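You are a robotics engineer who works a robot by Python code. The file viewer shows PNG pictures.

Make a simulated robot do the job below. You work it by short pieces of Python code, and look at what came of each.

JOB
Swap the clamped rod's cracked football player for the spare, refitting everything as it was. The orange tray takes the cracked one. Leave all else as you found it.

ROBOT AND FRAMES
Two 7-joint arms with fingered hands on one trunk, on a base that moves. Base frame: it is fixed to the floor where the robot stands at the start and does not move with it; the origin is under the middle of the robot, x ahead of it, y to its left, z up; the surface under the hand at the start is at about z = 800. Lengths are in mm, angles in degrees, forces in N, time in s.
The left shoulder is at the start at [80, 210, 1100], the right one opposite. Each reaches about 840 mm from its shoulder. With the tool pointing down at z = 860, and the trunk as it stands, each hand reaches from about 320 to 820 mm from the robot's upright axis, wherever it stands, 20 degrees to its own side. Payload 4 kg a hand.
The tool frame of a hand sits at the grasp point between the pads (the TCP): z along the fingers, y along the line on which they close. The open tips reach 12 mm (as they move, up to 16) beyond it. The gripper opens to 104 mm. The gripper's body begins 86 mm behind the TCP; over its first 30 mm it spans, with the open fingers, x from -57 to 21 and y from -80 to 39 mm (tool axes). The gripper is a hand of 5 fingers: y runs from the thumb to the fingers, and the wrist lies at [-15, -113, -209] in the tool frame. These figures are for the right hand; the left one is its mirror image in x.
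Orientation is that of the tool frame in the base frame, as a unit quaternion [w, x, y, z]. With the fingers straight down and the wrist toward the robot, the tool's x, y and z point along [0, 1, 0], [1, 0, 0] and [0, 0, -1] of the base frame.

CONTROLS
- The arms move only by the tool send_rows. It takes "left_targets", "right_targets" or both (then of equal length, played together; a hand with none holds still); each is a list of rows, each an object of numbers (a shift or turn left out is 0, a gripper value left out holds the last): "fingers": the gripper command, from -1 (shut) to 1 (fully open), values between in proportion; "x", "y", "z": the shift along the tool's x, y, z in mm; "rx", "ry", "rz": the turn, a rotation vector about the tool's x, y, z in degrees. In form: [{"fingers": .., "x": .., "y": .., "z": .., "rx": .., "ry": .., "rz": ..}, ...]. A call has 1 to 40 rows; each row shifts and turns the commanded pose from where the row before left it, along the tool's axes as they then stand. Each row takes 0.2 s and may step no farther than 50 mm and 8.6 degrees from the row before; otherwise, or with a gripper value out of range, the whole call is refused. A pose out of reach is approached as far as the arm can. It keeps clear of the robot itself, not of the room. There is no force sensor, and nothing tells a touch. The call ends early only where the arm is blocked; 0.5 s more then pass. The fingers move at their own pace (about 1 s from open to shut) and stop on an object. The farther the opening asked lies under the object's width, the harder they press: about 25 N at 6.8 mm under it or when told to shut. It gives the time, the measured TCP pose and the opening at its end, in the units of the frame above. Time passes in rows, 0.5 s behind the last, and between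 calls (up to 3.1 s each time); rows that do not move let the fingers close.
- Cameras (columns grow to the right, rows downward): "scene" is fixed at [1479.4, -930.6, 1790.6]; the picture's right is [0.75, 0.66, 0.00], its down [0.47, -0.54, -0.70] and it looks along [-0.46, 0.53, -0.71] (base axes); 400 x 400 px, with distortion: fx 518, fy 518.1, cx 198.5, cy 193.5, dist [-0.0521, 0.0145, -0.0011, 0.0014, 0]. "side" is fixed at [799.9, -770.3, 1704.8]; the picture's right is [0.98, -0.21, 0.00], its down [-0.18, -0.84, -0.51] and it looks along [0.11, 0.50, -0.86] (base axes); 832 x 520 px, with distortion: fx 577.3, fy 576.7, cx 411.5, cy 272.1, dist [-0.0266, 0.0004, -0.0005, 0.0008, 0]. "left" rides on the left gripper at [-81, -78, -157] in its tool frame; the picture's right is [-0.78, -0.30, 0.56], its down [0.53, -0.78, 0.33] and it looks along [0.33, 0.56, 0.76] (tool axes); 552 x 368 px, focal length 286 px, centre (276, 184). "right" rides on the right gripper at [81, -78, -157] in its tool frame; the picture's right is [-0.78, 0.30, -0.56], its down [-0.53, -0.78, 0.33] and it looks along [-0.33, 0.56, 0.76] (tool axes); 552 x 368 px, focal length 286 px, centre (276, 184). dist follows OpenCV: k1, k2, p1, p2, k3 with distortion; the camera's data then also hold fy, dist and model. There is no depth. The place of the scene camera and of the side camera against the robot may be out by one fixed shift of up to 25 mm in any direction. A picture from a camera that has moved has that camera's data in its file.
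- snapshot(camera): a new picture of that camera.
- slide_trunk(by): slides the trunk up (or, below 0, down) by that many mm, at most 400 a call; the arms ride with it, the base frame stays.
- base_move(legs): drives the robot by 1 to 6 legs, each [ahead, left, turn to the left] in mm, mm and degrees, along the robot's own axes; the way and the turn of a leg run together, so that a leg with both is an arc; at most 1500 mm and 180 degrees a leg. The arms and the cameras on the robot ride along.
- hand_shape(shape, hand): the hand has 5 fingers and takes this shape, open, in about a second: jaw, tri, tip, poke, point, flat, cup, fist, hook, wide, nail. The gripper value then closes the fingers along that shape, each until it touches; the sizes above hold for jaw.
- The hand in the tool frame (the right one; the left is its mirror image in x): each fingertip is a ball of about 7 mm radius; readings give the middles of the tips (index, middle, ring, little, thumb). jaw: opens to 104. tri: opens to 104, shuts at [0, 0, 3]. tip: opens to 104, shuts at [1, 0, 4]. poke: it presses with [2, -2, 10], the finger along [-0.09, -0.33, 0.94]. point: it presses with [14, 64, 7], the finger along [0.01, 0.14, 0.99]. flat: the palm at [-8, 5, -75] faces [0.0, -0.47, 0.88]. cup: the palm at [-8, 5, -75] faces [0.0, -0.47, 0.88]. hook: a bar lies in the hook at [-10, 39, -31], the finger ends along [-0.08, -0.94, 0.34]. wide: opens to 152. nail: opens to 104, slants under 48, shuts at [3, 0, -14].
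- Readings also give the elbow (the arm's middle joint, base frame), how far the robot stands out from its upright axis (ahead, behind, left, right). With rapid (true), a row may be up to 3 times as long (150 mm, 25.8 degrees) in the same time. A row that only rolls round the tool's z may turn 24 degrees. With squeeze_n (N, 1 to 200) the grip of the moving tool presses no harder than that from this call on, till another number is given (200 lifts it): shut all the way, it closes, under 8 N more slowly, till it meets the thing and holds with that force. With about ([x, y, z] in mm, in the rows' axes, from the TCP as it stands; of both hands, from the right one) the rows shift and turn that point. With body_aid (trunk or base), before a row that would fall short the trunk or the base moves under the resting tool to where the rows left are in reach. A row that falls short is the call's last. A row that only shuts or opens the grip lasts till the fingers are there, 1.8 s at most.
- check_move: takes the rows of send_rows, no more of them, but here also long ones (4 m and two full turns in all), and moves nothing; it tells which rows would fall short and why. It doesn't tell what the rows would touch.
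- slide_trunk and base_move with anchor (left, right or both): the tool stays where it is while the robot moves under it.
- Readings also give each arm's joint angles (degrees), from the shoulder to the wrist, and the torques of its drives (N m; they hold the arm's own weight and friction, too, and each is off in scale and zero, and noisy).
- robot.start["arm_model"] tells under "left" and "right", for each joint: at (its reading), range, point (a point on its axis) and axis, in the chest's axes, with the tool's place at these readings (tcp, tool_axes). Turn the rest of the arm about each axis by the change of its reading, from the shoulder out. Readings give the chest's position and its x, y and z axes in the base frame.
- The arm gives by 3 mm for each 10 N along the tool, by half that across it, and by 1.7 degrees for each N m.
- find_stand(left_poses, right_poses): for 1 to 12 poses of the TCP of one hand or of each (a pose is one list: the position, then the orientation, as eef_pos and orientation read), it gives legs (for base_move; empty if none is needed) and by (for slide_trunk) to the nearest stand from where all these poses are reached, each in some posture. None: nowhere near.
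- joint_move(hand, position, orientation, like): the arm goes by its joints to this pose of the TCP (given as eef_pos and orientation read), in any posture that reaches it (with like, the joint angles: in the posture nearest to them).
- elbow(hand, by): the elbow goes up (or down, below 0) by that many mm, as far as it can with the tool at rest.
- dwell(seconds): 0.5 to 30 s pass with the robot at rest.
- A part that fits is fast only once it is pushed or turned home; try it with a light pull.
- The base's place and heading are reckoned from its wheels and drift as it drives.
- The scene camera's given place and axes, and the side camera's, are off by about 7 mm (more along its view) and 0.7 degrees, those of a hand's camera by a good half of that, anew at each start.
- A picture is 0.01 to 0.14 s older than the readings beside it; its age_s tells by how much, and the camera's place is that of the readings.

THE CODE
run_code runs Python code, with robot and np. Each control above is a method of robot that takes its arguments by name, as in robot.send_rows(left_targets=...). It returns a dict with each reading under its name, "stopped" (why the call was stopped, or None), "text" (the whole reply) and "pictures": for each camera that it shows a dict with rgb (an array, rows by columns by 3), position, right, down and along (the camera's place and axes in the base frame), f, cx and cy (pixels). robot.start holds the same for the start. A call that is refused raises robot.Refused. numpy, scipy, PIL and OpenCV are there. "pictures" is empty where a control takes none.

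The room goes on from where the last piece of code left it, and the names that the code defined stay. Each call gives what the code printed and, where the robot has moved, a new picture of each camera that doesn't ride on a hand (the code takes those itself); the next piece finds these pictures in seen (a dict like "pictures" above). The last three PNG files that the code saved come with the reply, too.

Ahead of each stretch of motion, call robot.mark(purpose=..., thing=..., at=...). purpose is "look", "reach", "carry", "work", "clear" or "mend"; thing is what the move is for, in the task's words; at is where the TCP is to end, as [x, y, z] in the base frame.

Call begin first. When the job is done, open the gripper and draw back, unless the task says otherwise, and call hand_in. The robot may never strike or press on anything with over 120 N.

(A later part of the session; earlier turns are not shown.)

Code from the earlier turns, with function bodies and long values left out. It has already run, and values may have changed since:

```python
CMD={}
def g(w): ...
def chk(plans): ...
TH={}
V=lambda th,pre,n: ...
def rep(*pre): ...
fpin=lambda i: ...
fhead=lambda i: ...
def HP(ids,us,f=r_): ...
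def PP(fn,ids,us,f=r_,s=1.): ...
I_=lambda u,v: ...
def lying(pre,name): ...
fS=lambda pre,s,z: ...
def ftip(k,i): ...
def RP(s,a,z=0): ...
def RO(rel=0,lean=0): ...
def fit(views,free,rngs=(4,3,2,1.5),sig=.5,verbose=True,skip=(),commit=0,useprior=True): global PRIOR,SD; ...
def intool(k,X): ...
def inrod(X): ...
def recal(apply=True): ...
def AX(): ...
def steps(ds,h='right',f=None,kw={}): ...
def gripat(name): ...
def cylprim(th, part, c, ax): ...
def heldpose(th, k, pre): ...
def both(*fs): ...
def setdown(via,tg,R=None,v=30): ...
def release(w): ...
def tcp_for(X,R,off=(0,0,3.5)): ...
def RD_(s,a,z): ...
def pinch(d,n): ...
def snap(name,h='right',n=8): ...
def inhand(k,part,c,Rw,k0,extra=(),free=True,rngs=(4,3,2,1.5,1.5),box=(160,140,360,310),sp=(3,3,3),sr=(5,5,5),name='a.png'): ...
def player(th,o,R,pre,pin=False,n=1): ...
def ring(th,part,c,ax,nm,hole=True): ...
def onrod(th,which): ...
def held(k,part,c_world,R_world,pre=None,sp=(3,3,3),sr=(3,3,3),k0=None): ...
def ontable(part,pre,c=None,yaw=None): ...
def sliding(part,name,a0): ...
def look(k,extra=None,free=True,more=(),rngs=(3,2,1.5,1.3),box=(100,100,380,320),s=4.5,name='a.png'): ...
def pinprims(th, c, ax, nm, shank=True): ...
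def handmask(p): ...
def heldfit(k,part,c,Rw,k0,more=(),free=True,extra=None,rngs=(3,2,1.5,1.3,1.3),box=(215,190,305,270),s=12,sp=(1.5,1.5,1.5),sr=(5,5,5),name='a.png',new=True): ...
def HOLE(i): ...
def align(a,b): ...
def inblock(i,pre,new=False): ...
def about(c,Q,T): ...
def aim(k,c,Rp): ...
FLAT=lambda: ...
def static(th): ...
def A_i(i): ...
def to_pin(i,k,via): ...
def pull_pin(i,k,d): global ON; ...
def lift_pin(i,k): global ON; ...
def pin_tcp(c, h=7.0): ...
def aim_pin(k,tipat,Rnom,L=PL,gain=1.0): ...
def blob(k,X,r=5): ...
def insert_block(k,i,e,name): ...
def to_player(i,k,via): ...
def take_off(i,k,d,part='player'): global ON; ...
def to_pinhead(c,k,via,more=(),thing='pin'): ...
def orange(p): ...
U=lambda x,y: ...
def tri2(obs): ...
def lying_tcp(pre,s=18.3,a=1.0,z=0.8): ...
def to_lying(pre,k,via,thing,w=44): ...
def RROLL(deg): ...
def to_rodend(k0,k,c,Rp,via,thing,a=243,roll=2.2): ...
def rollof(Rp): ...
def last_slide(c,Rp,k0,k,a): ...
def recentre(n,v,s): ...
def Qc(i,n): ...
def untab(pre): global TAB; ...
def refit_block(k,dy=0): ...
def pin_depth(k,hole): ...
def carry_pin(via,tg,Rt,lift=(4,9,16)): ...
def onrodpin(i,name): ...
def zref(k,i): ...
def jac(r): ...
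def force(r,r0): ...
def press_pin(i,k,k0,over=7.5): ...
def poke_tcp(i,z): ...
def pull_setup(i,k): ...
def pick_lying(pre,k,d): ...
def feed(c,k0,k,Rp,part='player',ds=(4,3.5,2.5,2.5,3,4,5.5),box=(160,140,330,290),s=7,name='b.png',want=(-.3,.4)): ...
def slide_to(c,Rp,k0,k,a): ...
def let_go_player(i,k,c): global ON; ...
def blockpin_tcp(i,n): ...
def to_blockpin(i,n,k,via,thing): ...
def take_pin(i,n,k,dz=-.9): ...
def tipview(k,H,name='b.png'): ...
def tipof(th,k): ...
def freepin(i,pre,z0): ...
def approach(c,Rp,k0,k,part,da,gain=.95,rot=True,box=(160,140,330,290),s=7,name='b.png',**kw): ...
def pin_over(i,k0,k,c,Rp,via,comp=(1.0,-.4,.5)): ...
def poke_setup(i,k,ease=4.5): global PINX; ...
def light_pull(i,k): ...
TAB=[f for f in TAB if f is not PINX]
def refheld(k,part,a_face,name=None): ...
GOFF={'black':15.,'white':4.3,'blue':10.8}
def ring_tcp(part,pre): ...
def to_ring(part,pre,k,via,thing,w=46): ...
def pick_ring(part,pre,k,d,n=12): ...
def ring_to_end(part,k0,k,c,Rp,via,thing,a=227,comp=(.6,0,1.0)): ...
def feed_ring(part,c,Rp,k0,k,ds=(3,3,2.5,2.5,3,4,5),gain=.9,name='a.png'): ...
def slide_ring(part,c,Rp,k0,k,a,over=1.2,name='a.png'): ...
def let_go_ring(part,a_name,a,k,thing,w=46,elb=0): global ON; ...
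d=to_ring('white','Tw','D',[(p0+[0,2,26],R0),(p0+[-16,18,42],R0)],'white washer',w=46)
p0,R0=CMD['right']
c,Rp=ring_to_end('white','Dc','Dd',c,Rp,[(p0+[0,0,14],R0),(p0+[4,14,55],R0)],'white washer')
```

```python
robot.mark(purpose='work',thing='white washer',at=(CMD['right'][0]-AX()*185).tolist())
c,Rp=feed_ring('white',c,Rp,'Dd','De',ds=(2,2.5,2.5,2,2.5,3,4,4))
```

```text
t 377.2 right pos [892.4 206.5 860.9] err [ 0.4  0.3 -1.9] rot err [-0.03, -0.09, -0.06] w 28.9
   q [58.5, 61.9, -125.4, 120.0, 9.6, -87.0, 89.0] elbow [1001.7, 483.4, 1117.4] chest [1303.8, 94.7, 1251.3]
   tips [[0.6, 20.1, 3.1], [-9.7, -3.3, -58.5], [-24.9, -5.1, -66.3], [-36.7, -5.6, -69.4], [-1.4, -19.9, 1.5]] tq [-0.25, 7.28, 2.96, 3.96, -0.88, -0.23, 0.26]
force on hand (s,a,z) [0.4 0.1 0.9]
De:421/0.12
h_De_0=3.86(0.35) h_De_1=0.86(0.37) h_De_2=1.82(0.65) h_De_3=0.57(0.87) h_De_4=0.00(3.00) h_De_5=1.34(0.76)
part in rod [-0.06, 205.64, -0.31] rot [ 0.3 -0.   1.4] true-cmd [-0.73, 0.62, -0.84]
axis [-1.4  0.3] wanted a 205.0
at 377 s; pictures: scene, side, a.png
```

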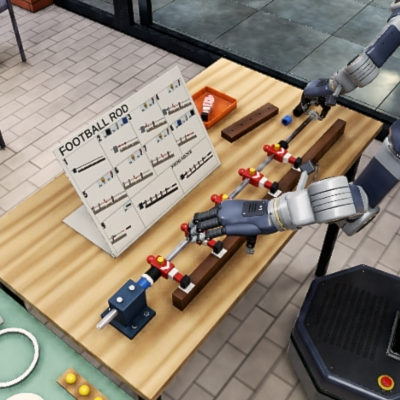

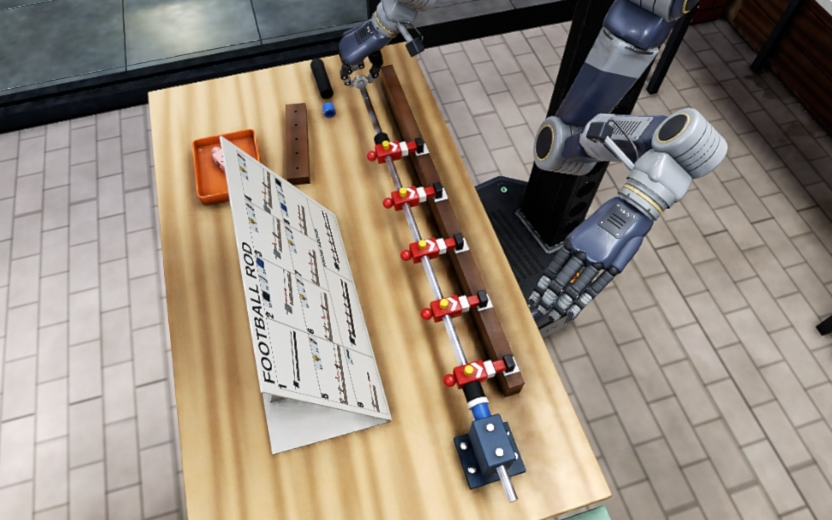

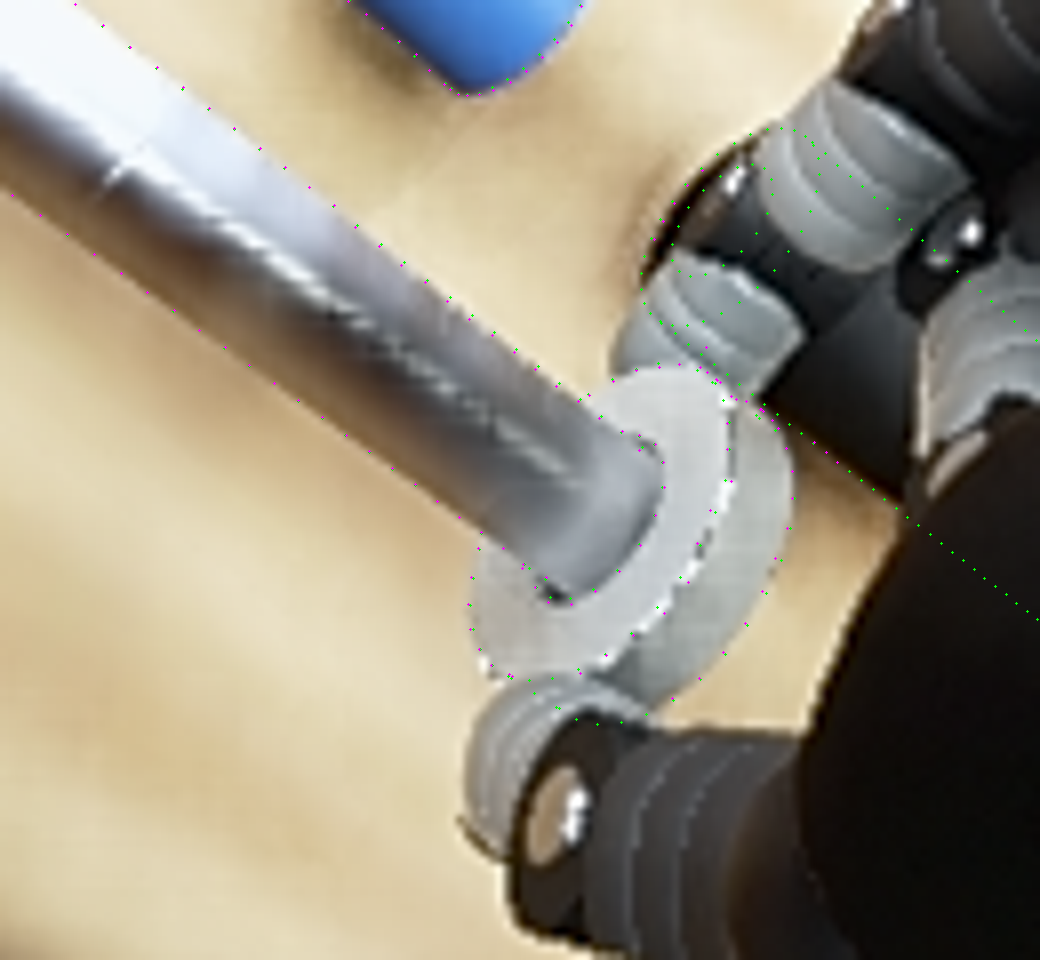

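```python
c,Rp=slide_ring('white',c,Rp,'De','Df',42.6,over=1.0)
```

```text
t 379.8 right pos [896.1  41.3 862.2] err [-0.7 -0.9 -0.8] rot err [0.09, 0.25, -0.18] w 27.9
   q [17.4, 50.0, -98.6, 100.0, 12.6, -103.2, 91.1] elbow [951.7, 319.0, 1059.2] chest [1303.5, 94.0, 1248.4]
   tips [[0.6, 20.1, 3.1], [-9.7, -3.3, -58.5], [-24.9, -5.1, -66.3], [-36.7, -5.6, -69.4], [-0.9, -20.8, 2.3]] tq [-1.02, 8.88, 3.55, 3.66, -0.95, 0.13, 0.3]
Df:441/0.27
h_Df_0=4.34(0.52) h_Df_1=0.16(0.42) h_Df_2=1.43(0.74) h_Df_3=-0.38(1.40) h_Df_4=-0.00(3.00) h_Df_5=2.19(1.12)
part in rod [-0.03, 40.97, 1.48] rot [0.  0.  2.4] true-cmd [-1.38, 0.54, 0.48]
at 380 s; pictures: scene, side, a.png
```

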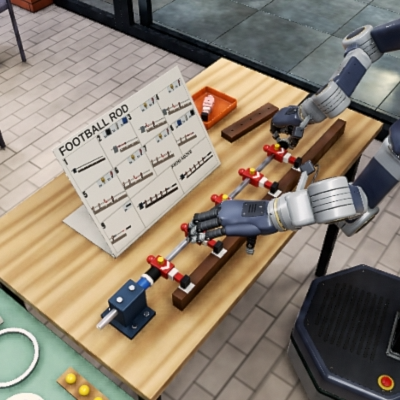

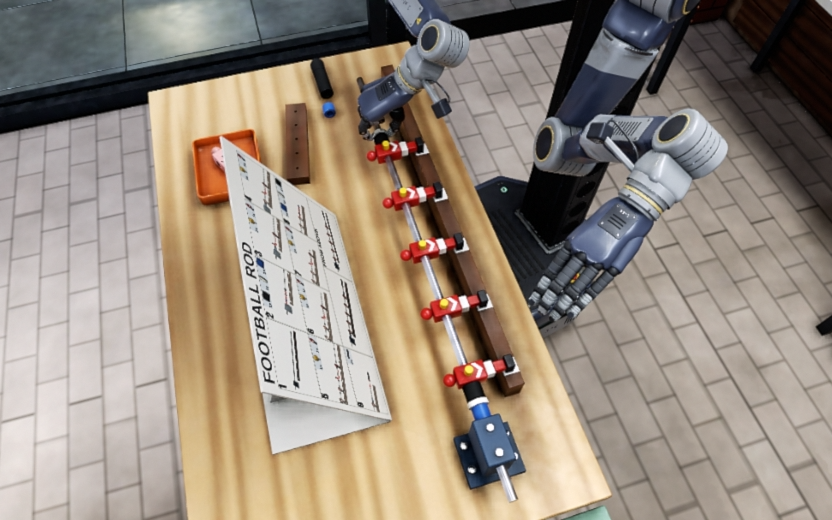

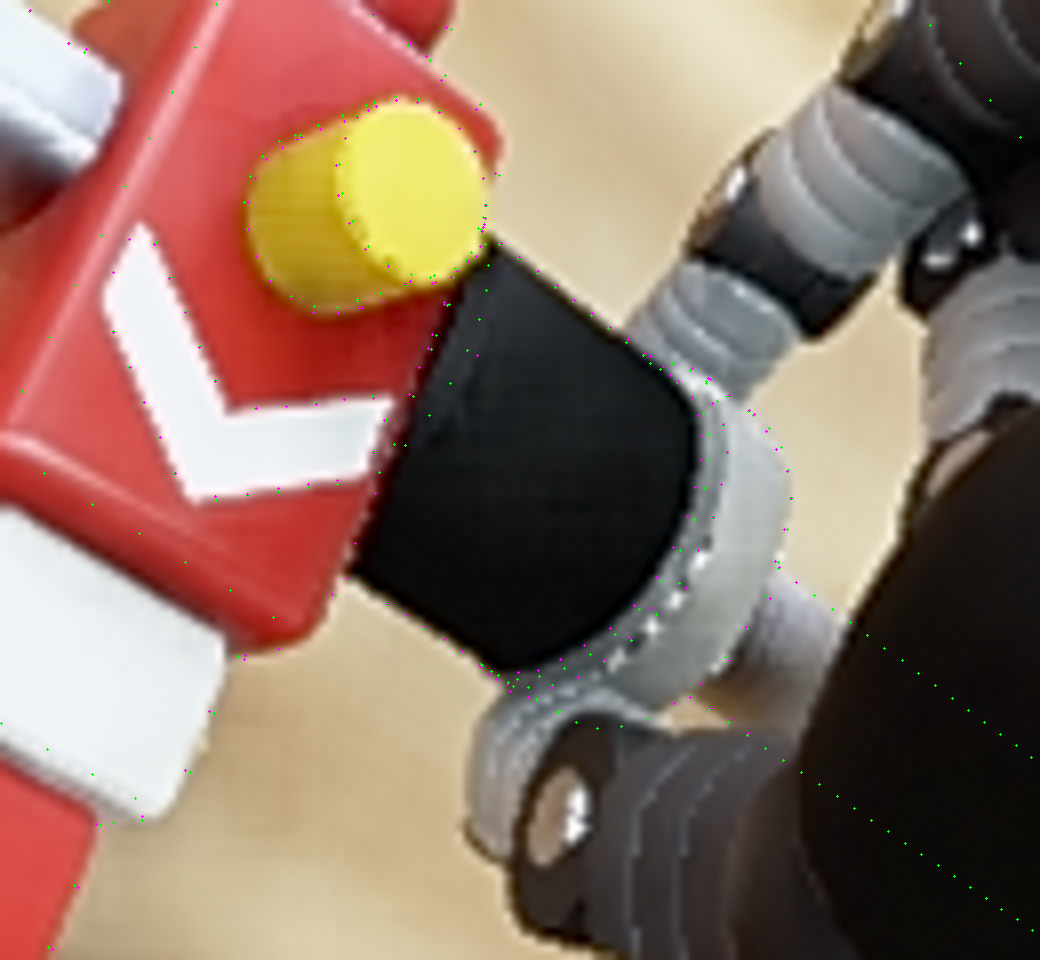

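```python
let_go_ring('white','w0',41.6,'Dg','white washer',w=44)
print(V(TH,'Tb',4), GOFF, TAB)
```

```text
t 381.8 right pos [895.2  41.6 862.6] err [-1.6 -0.6 -0.5] rot err [-0.07, 0.25, -0.18] w 44.6
   q [17.4, 49.9, -98.6, 99.9, 12.6, -103.1, 91.1] elbow [951.7, 319.0, 1059.2] chest [1303.5, 93.7, 1248.4]
   tips [[0.2, 28.6, 4.2], [-8.7, -3.2, -48.4], [-25.2, -7.4, -56.5], [-36.7, -7.1, -62.9], [-0.1, -29.4, 2.6]] tq [-0.47, 8.71, 3.36, 3.86, -0.77, -0.24, 0.27]
Dg:449/0.28
w0=42.08(0.16) da5=-0.57(0.08)
[813.8 180.1   0.7  -0.5] {'black': 15.0, 'white': 4.3, 'blue': 10.8} [<function ontable.<locals>.f at 0x7fc1136dab60>, <function ontable.<locals>.f at 0x7fc1136d9e40>]
at 382 s; pictures: scene, side, a.png
```

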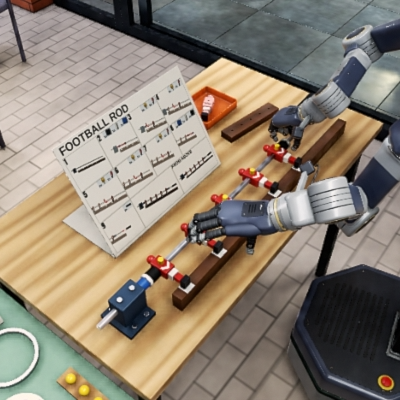

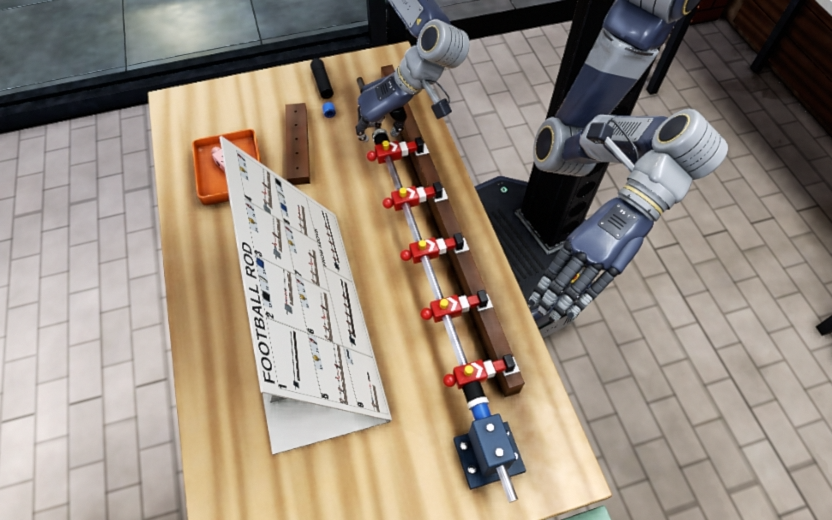

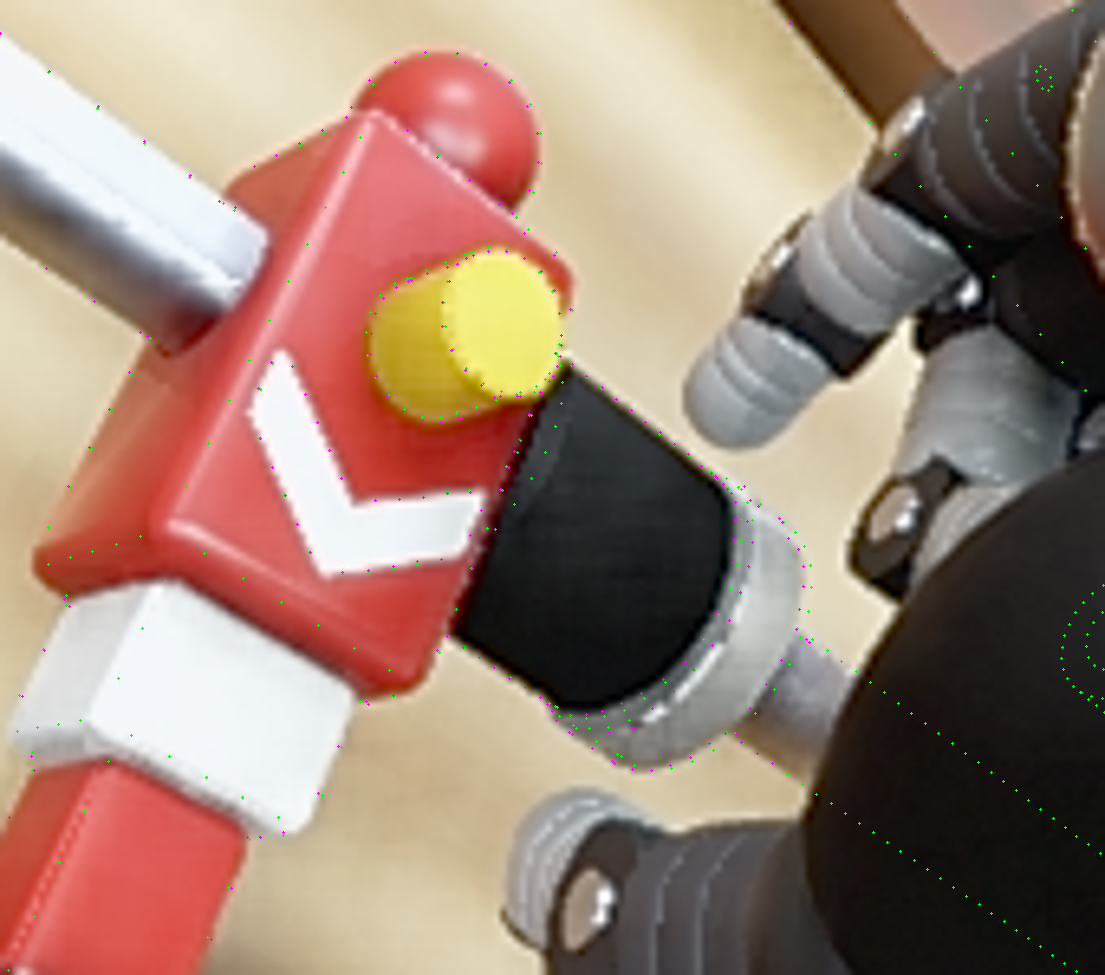

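```python
p0,R0=CMD['right']
d=to_ring('blue','Tb','Ea',[(p0+[0,3,24],R0),(p0+[-16,32,42],R0)],'blue spacer',w=44)
print(d)
```

```text
t 383.8 right pos [811.2 191.  838.8] err [-1.8  0.4 -1. ] rot err [-0.02, 0.21, -0.26] w 44.6
   q [53.5, 57.3, -113.0, 103.3, 13.0, -78.8, 78.1] elbow [993.7, 459.4, 1093.6] chest [1305.0, 93.3, 1249.4]
   tips [[0.2, 28.6, 4.2], [-8.7, -3.2, -48.4], [-25.0, -6.4, -54.6], [-35.5, -8.4, -61.0], [-0.1, -29.4, 2.6]] tq [-0.5, 8.99, 3.53, 4.06, -0.72, -0.16, 0.35]
Eaa:301/0.14
Eaa pinch in rod [-79.61, 196.81, -24.47] true-cmd [-1.77, 1.07, -1.0] [-0.19, 0.07, -0.18]
Tb0=814.04(0.13) Tb1=180.76(0.13) Tb2=0.78(0.36) Tb3=-0.42(0.18)
[  2.   -0.4 -22.9]
t 385.0 right pos [813.3 189.4 816.4] err [-1.3 -0.9 -0.5] rot err [-0.02, 0.21, -0.35] w 44.6
   q [53.5, 55.0, -115.1, 100.4, 10.2, -76.5, 79.3] elbow [1001.3, 455.5, 1086.3] chest [1305.1, 93.4, 1249.4]
   tips [[0.2, 28.6, 4.2], [-8.7, -3.2, -48.4], [-25.0, -6.4, -54.6], [-35.5, -8.4, -61.0], [-0.1, -29.4, 2.6]] tq [0.11, 8.61, 3.53, 3.97, -0.8, -0.01, 0.2]
Eab:265/0.13
Eab pinch in rod [-77.57, 195.45, -46.25] true-cmd [-1.3, 0.03, 0.12] [-0.09, 0.04, -0.37]
Tb0=814.05(0.13) Tb1=180.82(0.14) Tb2=1.03(0.36) Tb3=-0.39(0.18)
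[-0.1  1.  -1.1]
at 385 s; pictures: scene, side, b.png, a.png
```

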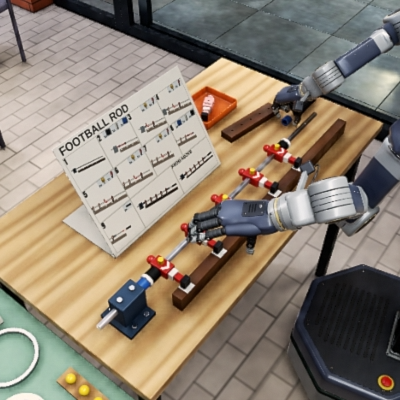

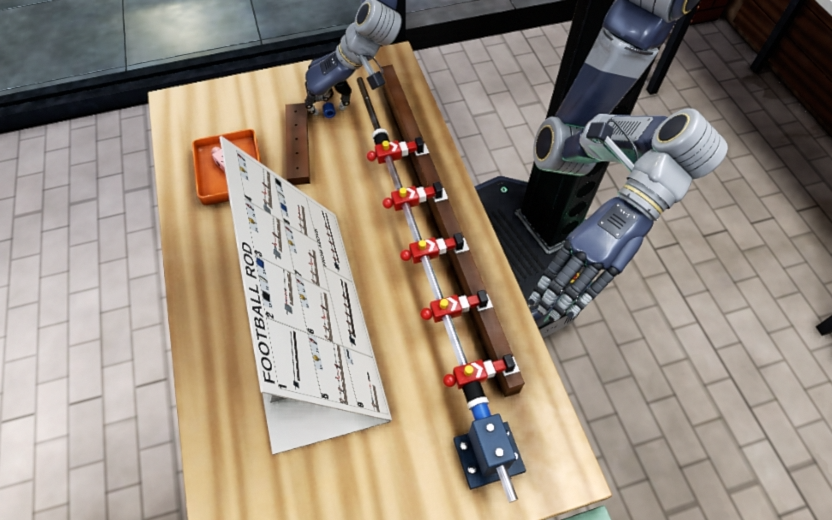

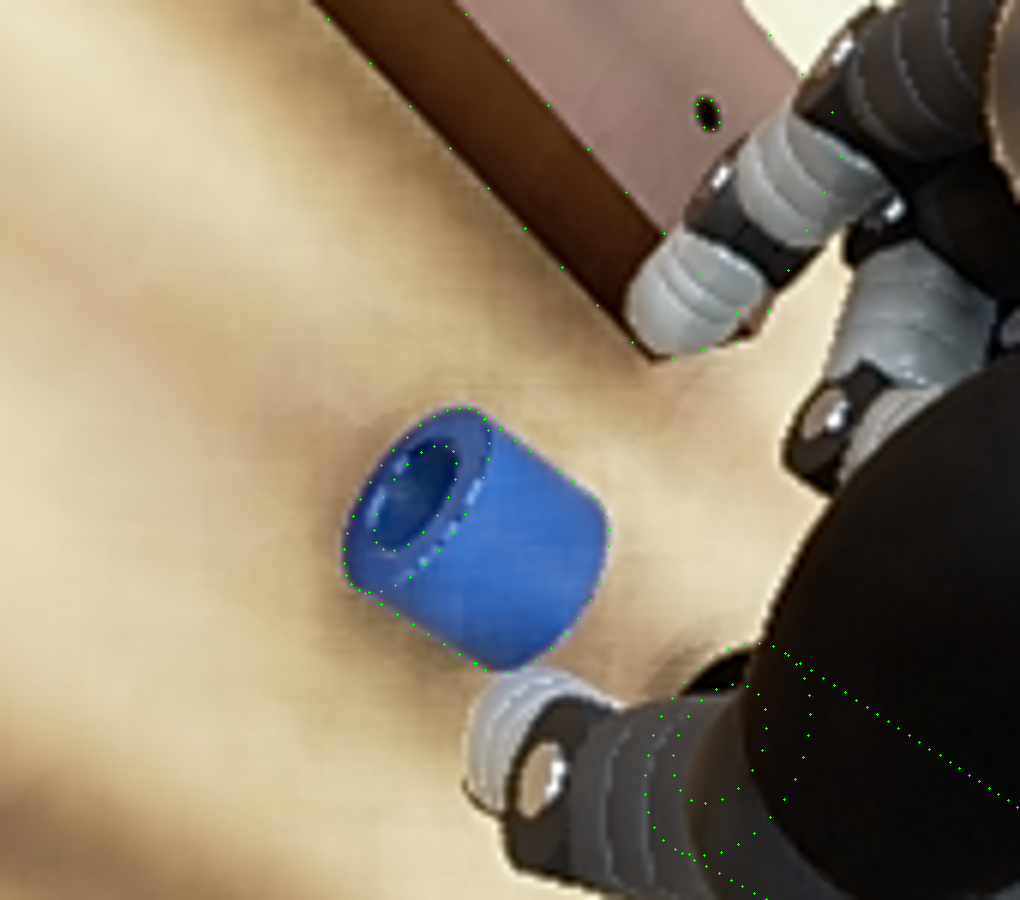

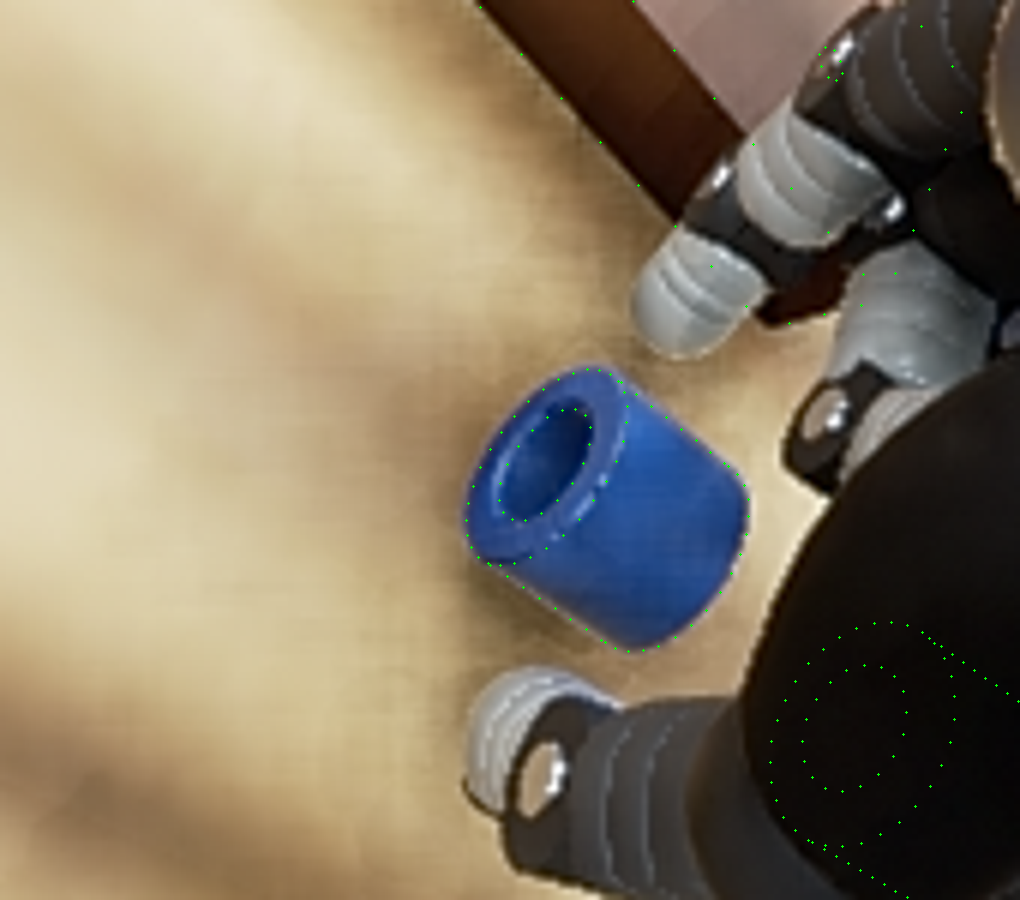

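```python
c,Rp=pick_ring('blue','Tb','Ec',d*[1,.8,.8],n=12)
```

```text
t 386.9 right pos [814.3 191.1 815.4] err [-0.2  0.  -0.7] rot err [-0.02, 0.21, -0.35] w 23.5
   q [54.0, 55.1, -115.4, 100.4, 10.1, -76.3, 79.3] elbow [1001.3, 455.1, 1086.1] chest [1305.1, 93.4, 1249.4]
   tips [[0.6, 15.5, 3.6], [-7.8, -3.5, -50.1], [-24.3, -7.2, -59.3], [-35.7, -7.9, -65.8], [0.4, -19.0, 2.3]] tq [-0.52, 7.97, 3.67, 4.07, -0.79, -0.06, 0.26]
removed 1
Ec:263/0.10
h_Ec_0=12.17(0.20) h_Ec_1=-0.76(0.23) h_Ec_2=1.11(0.40) h_Ec_3=-0.97(0.43) h_Ec_4=0.00(2.00) h_Ec_5=-0.09(0.49)
part in rod [-77.04, 184.78, -46.64] rot [-1.1 -0.1 -0.6] true-cmd [-1.14, 0.96, 0.33]
at 387 s; pictures: scene, side, a.png
```

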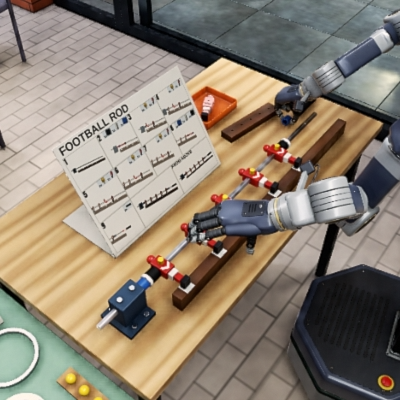

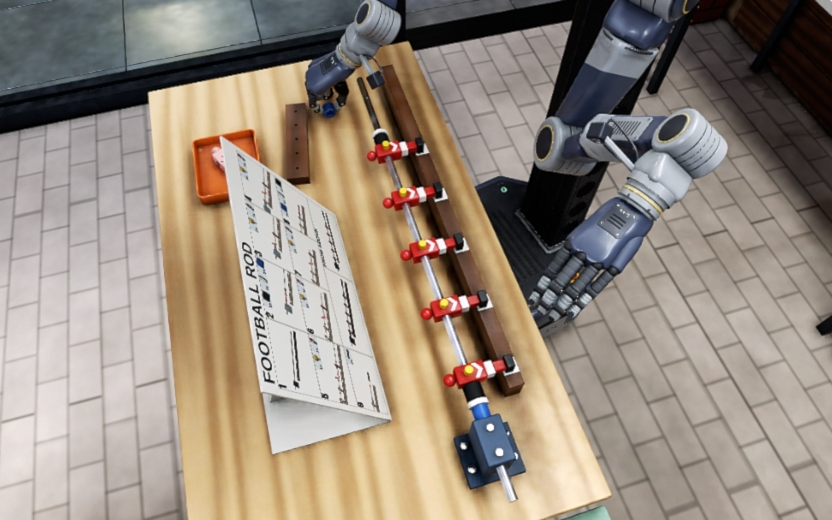

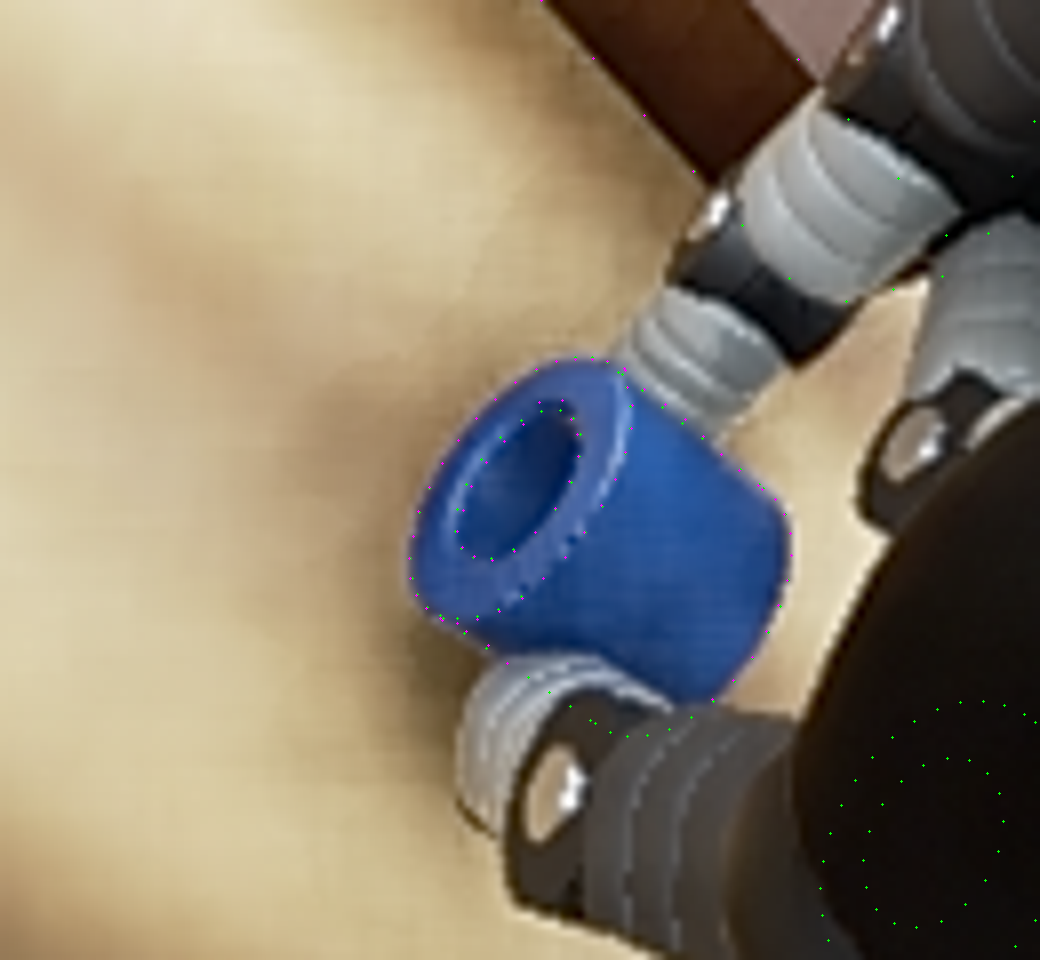

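```python
p0,R0=CMD['right']
c,Rp=ring_to_end('blue','Ec','Ed',c,Rp,[(p0+[0,0,14],R0),(p0+[4,18,56],R0)],'blue spacer',comp=(.5,0,.4))
```

```text
t 388.8 right pos [887.3 234.7 863.4] err [-2.2 -1.7 -0.2] rot err [0.18, 0.09, -0.15] w 22.9
   q [68.6, 60.1, -126.0, 121.5, 6.5, -84.3, 81.3] elbow [1039.4, 509.1, 1110.5] chest [1303.1, 94.4, 1248.5]
   tips [[0.5, 15.5, 3.4], [-7.3, -2.9, -58.1], [-25.1, -5.4, -64.5], [-37.3, -5.4, -69.9], [0.4, -19.0, 2.3]] tq [-0.51, 6.49, 3.12, 4.25, -0.72, -0.07, 0.18]
Ed:360/0.09
h_Ed_0=12.17(0.21) h_Ed_1=-0.74(0.23) h_Ed_2=1.00(0.41) h_Ed_3=0.10(0.54) h_Ed_4=0.00(3.00) h_Ed_5=0.72(0.55)
part in rod [-1.14, 226.0, 0.05] rot [0.2 0.1 0.5] true-cmd [-1.57, -0.99, -0.44]
axis [-0.5  0.2]
at 389 s; pictures: scene, side, a.png
```

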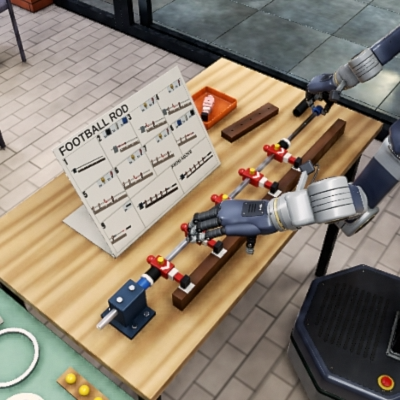

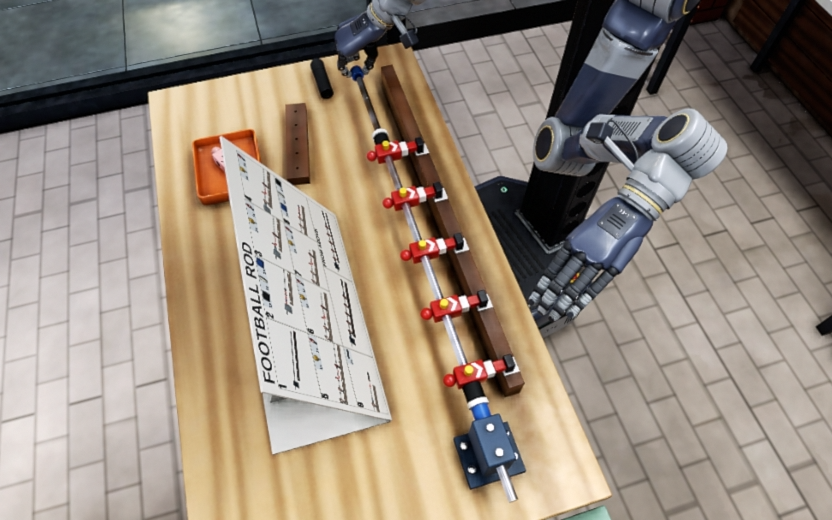

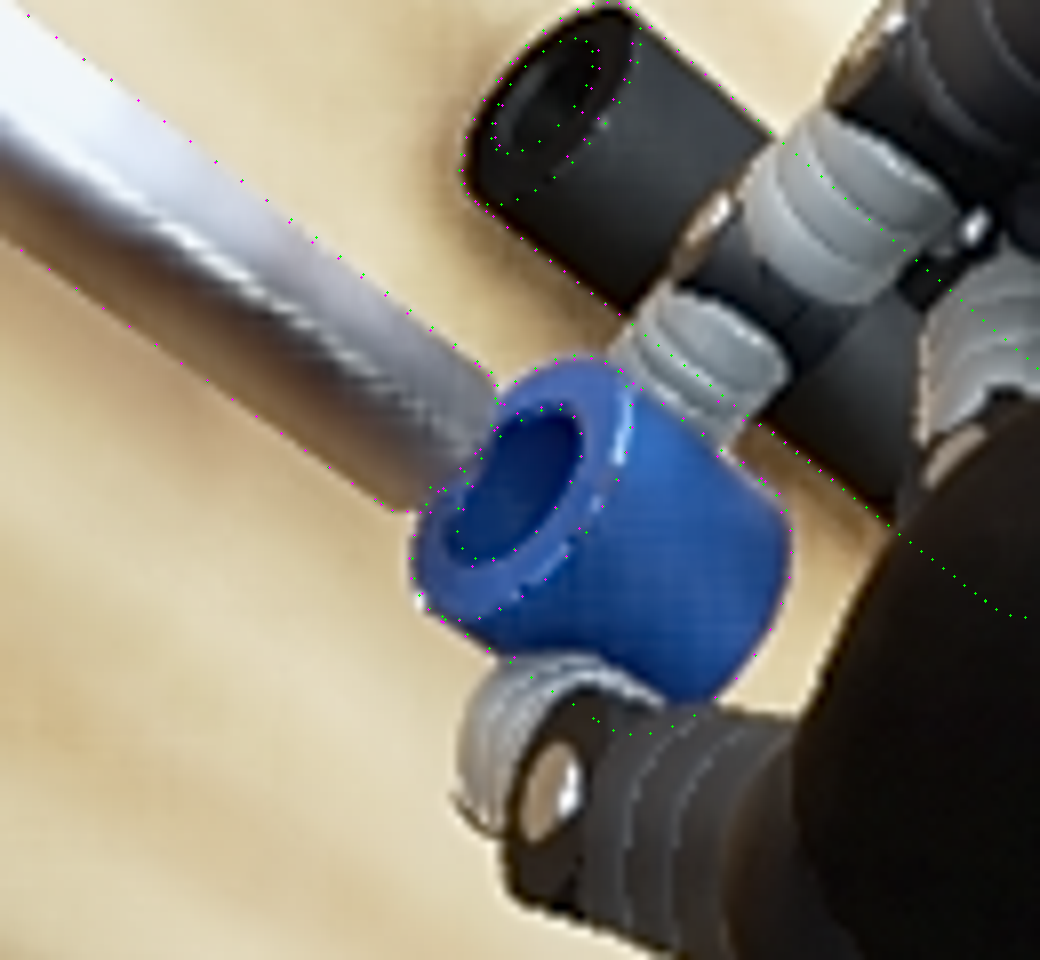

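```python
robot.mark(purpose='work',thing='blue spacer',at=(CMD['right'][0]-AX()*175).tolist())
c,Rp=feed_ring('blue',c,Rp,'Ed','Ee',ds=(2,2.5,2.5,2,2.5,3,4,5),gain=.8)
```

```text
t 390.6 right pos [888.6 212.8 864.2] err [-2.5 -0.1  0.6] rot err [0.17, -0.02, -0.24] w 22.9
   q [63.6, 56.4, -123.3, 120.2, 6.1, -88.9, 81.7] elbow [1031.1, 489.1, 1090.4] chest [1303.1, 94.3, 1248.5]
   tips [[0.5, 15.5, 3.4], [-7.3, -2.9, -58.1], [-25.1, -5.4, -64.5], [-37.3, -5.4, -69.9], [0.4, -19.0, 2.3]] tq [-0.29, 6.79, 3.04, 4.11, -0.85, -0.22, 0.26]
force on hand (s,a,z) [ 0.3 -0.6 -0.3]
Ee:330/0.10
h_Ee_0=12.13(0.29) h_Ee_1=-0.83(0.30) h_Ee_2=1.05(0.56) h_Ee_3=-0.66(0.55) h_Ee_4=-0.00(3.00) h_Ee_5=-1.12(0.56)
part in rod [0.12, 203.98, -0.34] rot [-0.7  0.  -1. ] true-cmd [-1.34, 0.47, -0.77]
axis [ 1.  -0.7] wanted a 202.5
at 391 s; pictures: scene, side, a.png
```

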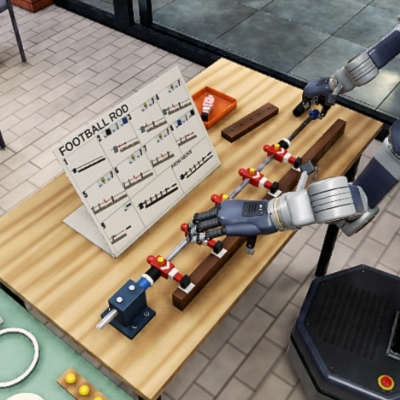

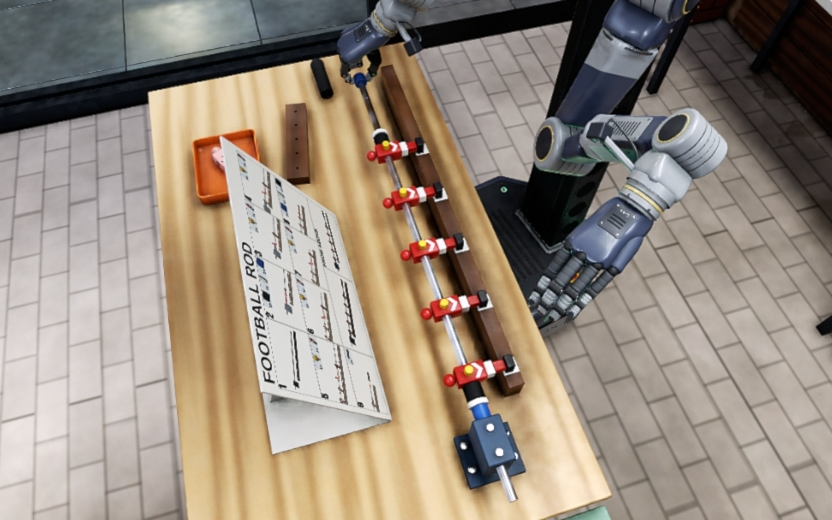

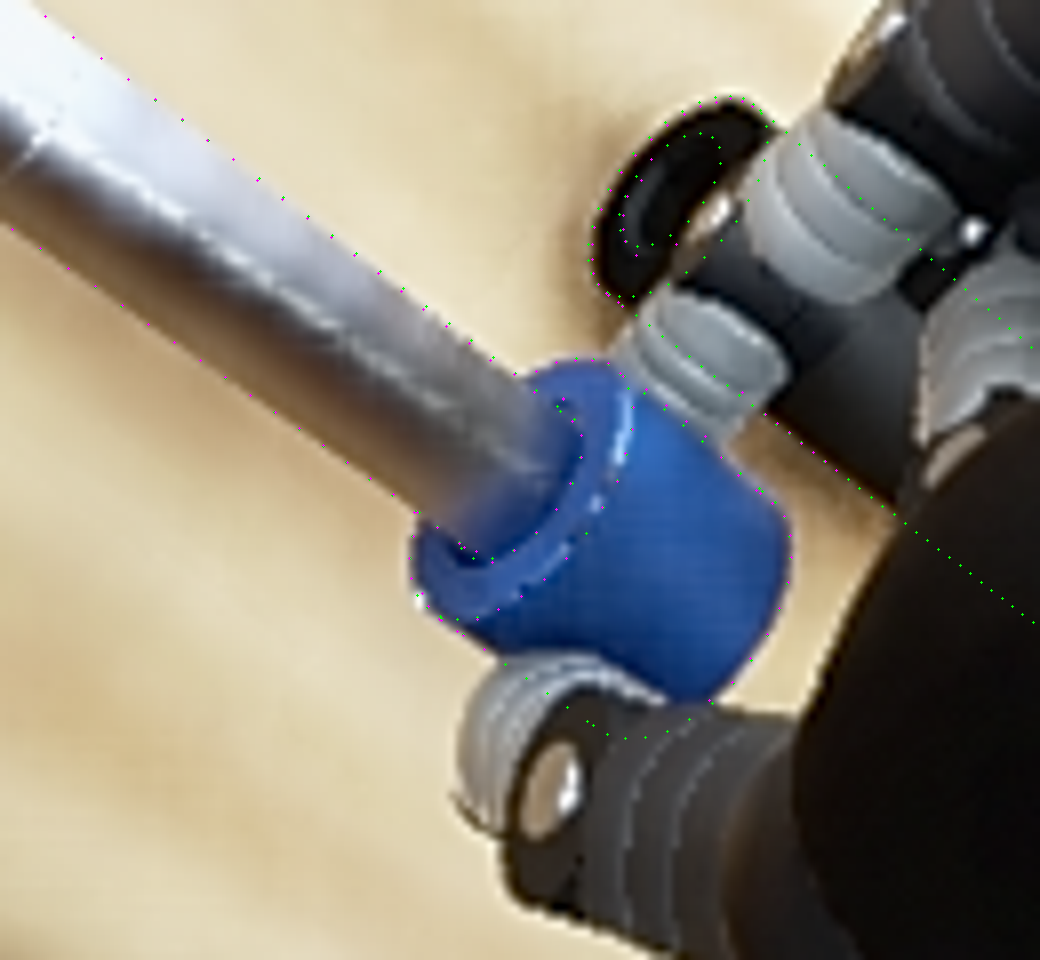

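```python
p,R=CMD['right']
print(chk({'right':[(p-AX()*x,R,None) for x in (30,60,90,120,140,156)]}))
c,Rp=slide_ring('blue',c,Rp,'Ee','Ef',51.4,over=1.0)
```

```text
check: every row is in reach
right fingertips at the last pose, as now bent (base frame): [[878.0, 57.0, 859.0], [896.0, 53.0, 921.0], [899.0, 69.0, 931.0], [900.0, 80.0, 938.0], [913.0, 57.0, 860.0]]
{'stopped': None, 'text': 'every row is in reach\nright fingertips at the last pose, as now bent (base frame): [[878.0, 57.0, 859.0], [896.0, 53.0, 921.0], [899.0, 69.0, 931.0], [900.0, 80.0, 938.0], [913.0, 57.0, 860.0]]', 'every row is in reach': '', 'right fingertips at the last pose, as now bent (base frame)': [[878.0, 57.0, 859.0], [896.0, 53.0, 921.0], [899.0, 69.0, 931.0], [900.0, 80.0, 938.0], [913.0, 57.0, 860.0]], 'pictures': {}}
t 393.2 right pos [892.8  58.4 863. ] err [-2.6 -1.  -0.9] rot err [-0.27, -0.07, -0.41] w 22.7
   q [22.2, 44.3, -96.8, 101.8, 6.3, -103.8, 83.8] elbow [973.1, 333.9, 1037.7] chest [1303.6, 93.4, 1249.8]
   tips [[0.5, 15.5, 3.4], [-8.1, -1.9, -59.0], [-25.1, -5.4, -64.5], [-37.3, -5.4, -69.9], [-0.4, -19.2, 1.4]] tq [-0.76, 8.14, 3.37, 4.07, -1.11, 0.35, 0.29]
Ef:438/0.23
h_Ef_0=11.26(0.58) h_Ef_1=-0.72(0.50) h_Ef_2=0.65(0.81) h_Ef_3=-0.57(2.20) h_Ef_4=-0.00(3.00) h_Ef_5=-0.45(1.77)
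part in rod [-0.56, 50.29, 0.65] rot [-0.9 -0.2 -1.2] true-cmd [-1.8, -0.42, -0.55]
at 393 s; pictures: scene, side, a.png
```

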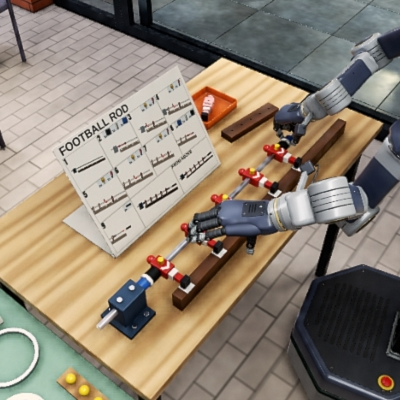

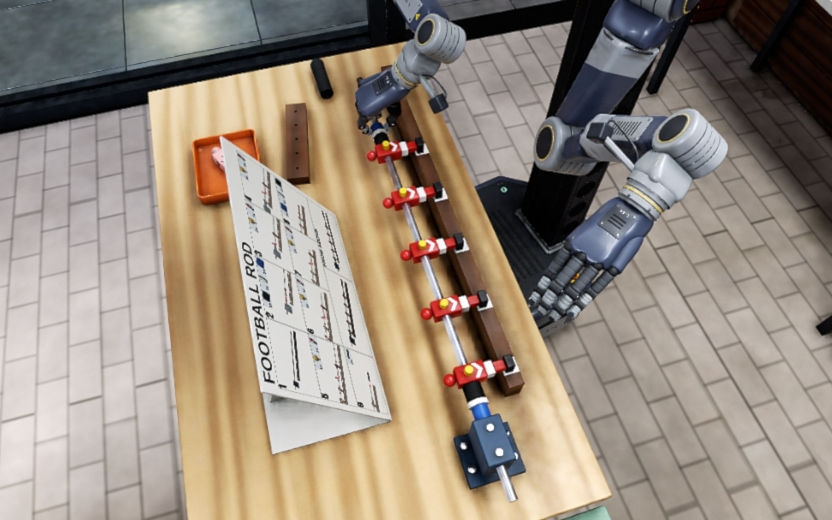

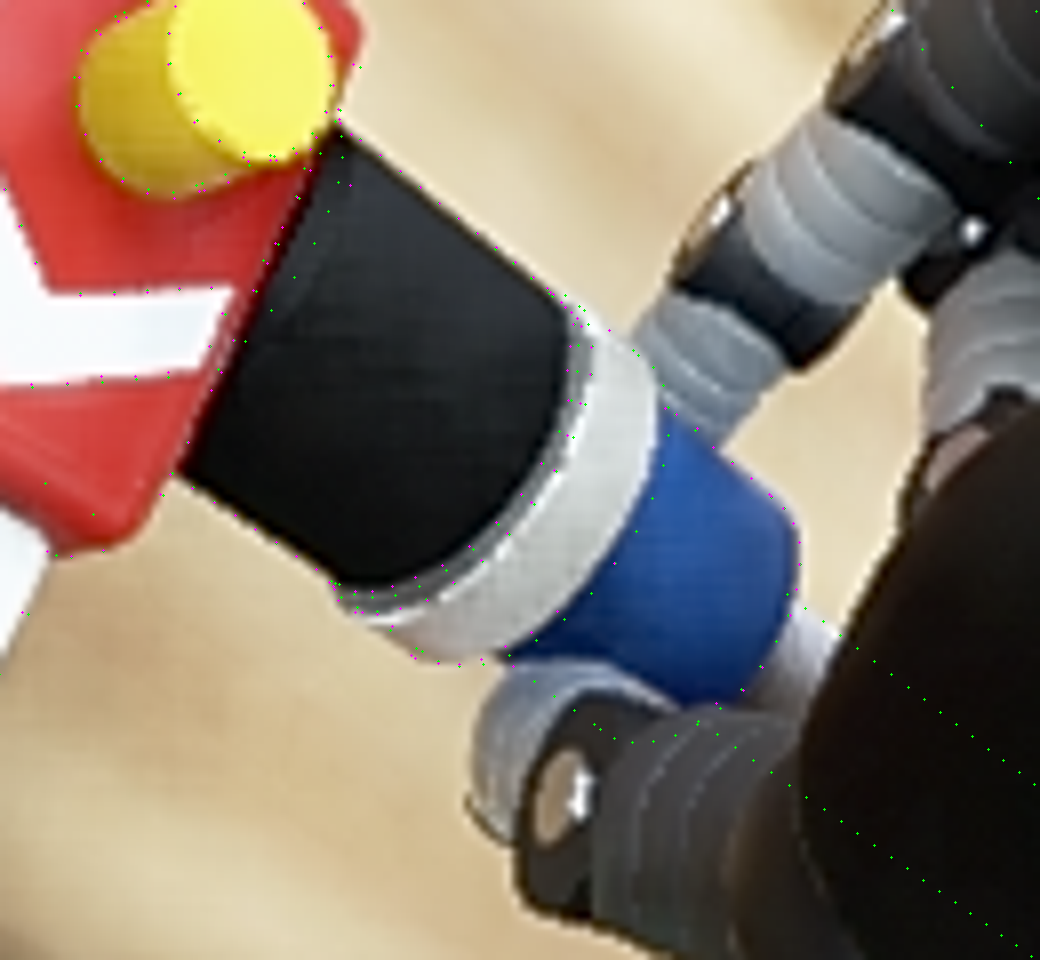

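```python
let_go_ring('blue','b0',51.0,'Eg','blue spacer',w=44)
fit(['Eg'],['n_Eg_*','b0','w0','k0','da5'],rngs=(2,1.5,1.3),useprior=False); rep('b0','w0','k0','da5')
print(V(TH,'Tg',4))
```

```text
t 395.1 right pos [893.1  57.6 863.1] err [-2.3 -1.8 -0.8] rot err [-0.27, -0.08, -0.25] w 45.0
   q [22.1, 44.4, -96.8, 101.7, 6.3, -103.7, 83.7] elbow [973.1, 333.9, 1037.7] chest [1303.2, 93.0, 1249.8]
   tips [[-0.1, 29.0, 2.8], [-9.0, -4.1, -46.8], [-24.9, -7.7, -57.4], [-37.0, -7.5, -62.0], [-0.5, -29.6, 3.2]] tq [-0.38, 7.91, 2.77, 4.41, -0.81, -0.12, 0.25]
Eg:450/0.28
b0=51.00(2.00) da5=-0.52(0.08)
Eg:452/0.28
k0=13.25(0.17) w0=42.10(0.15) b0=51.00(2.00) da5=-0.52(0.08)
[818.7 237.9   3.   -0.2]
at 396 s; pictures: scene, side, a.png
```

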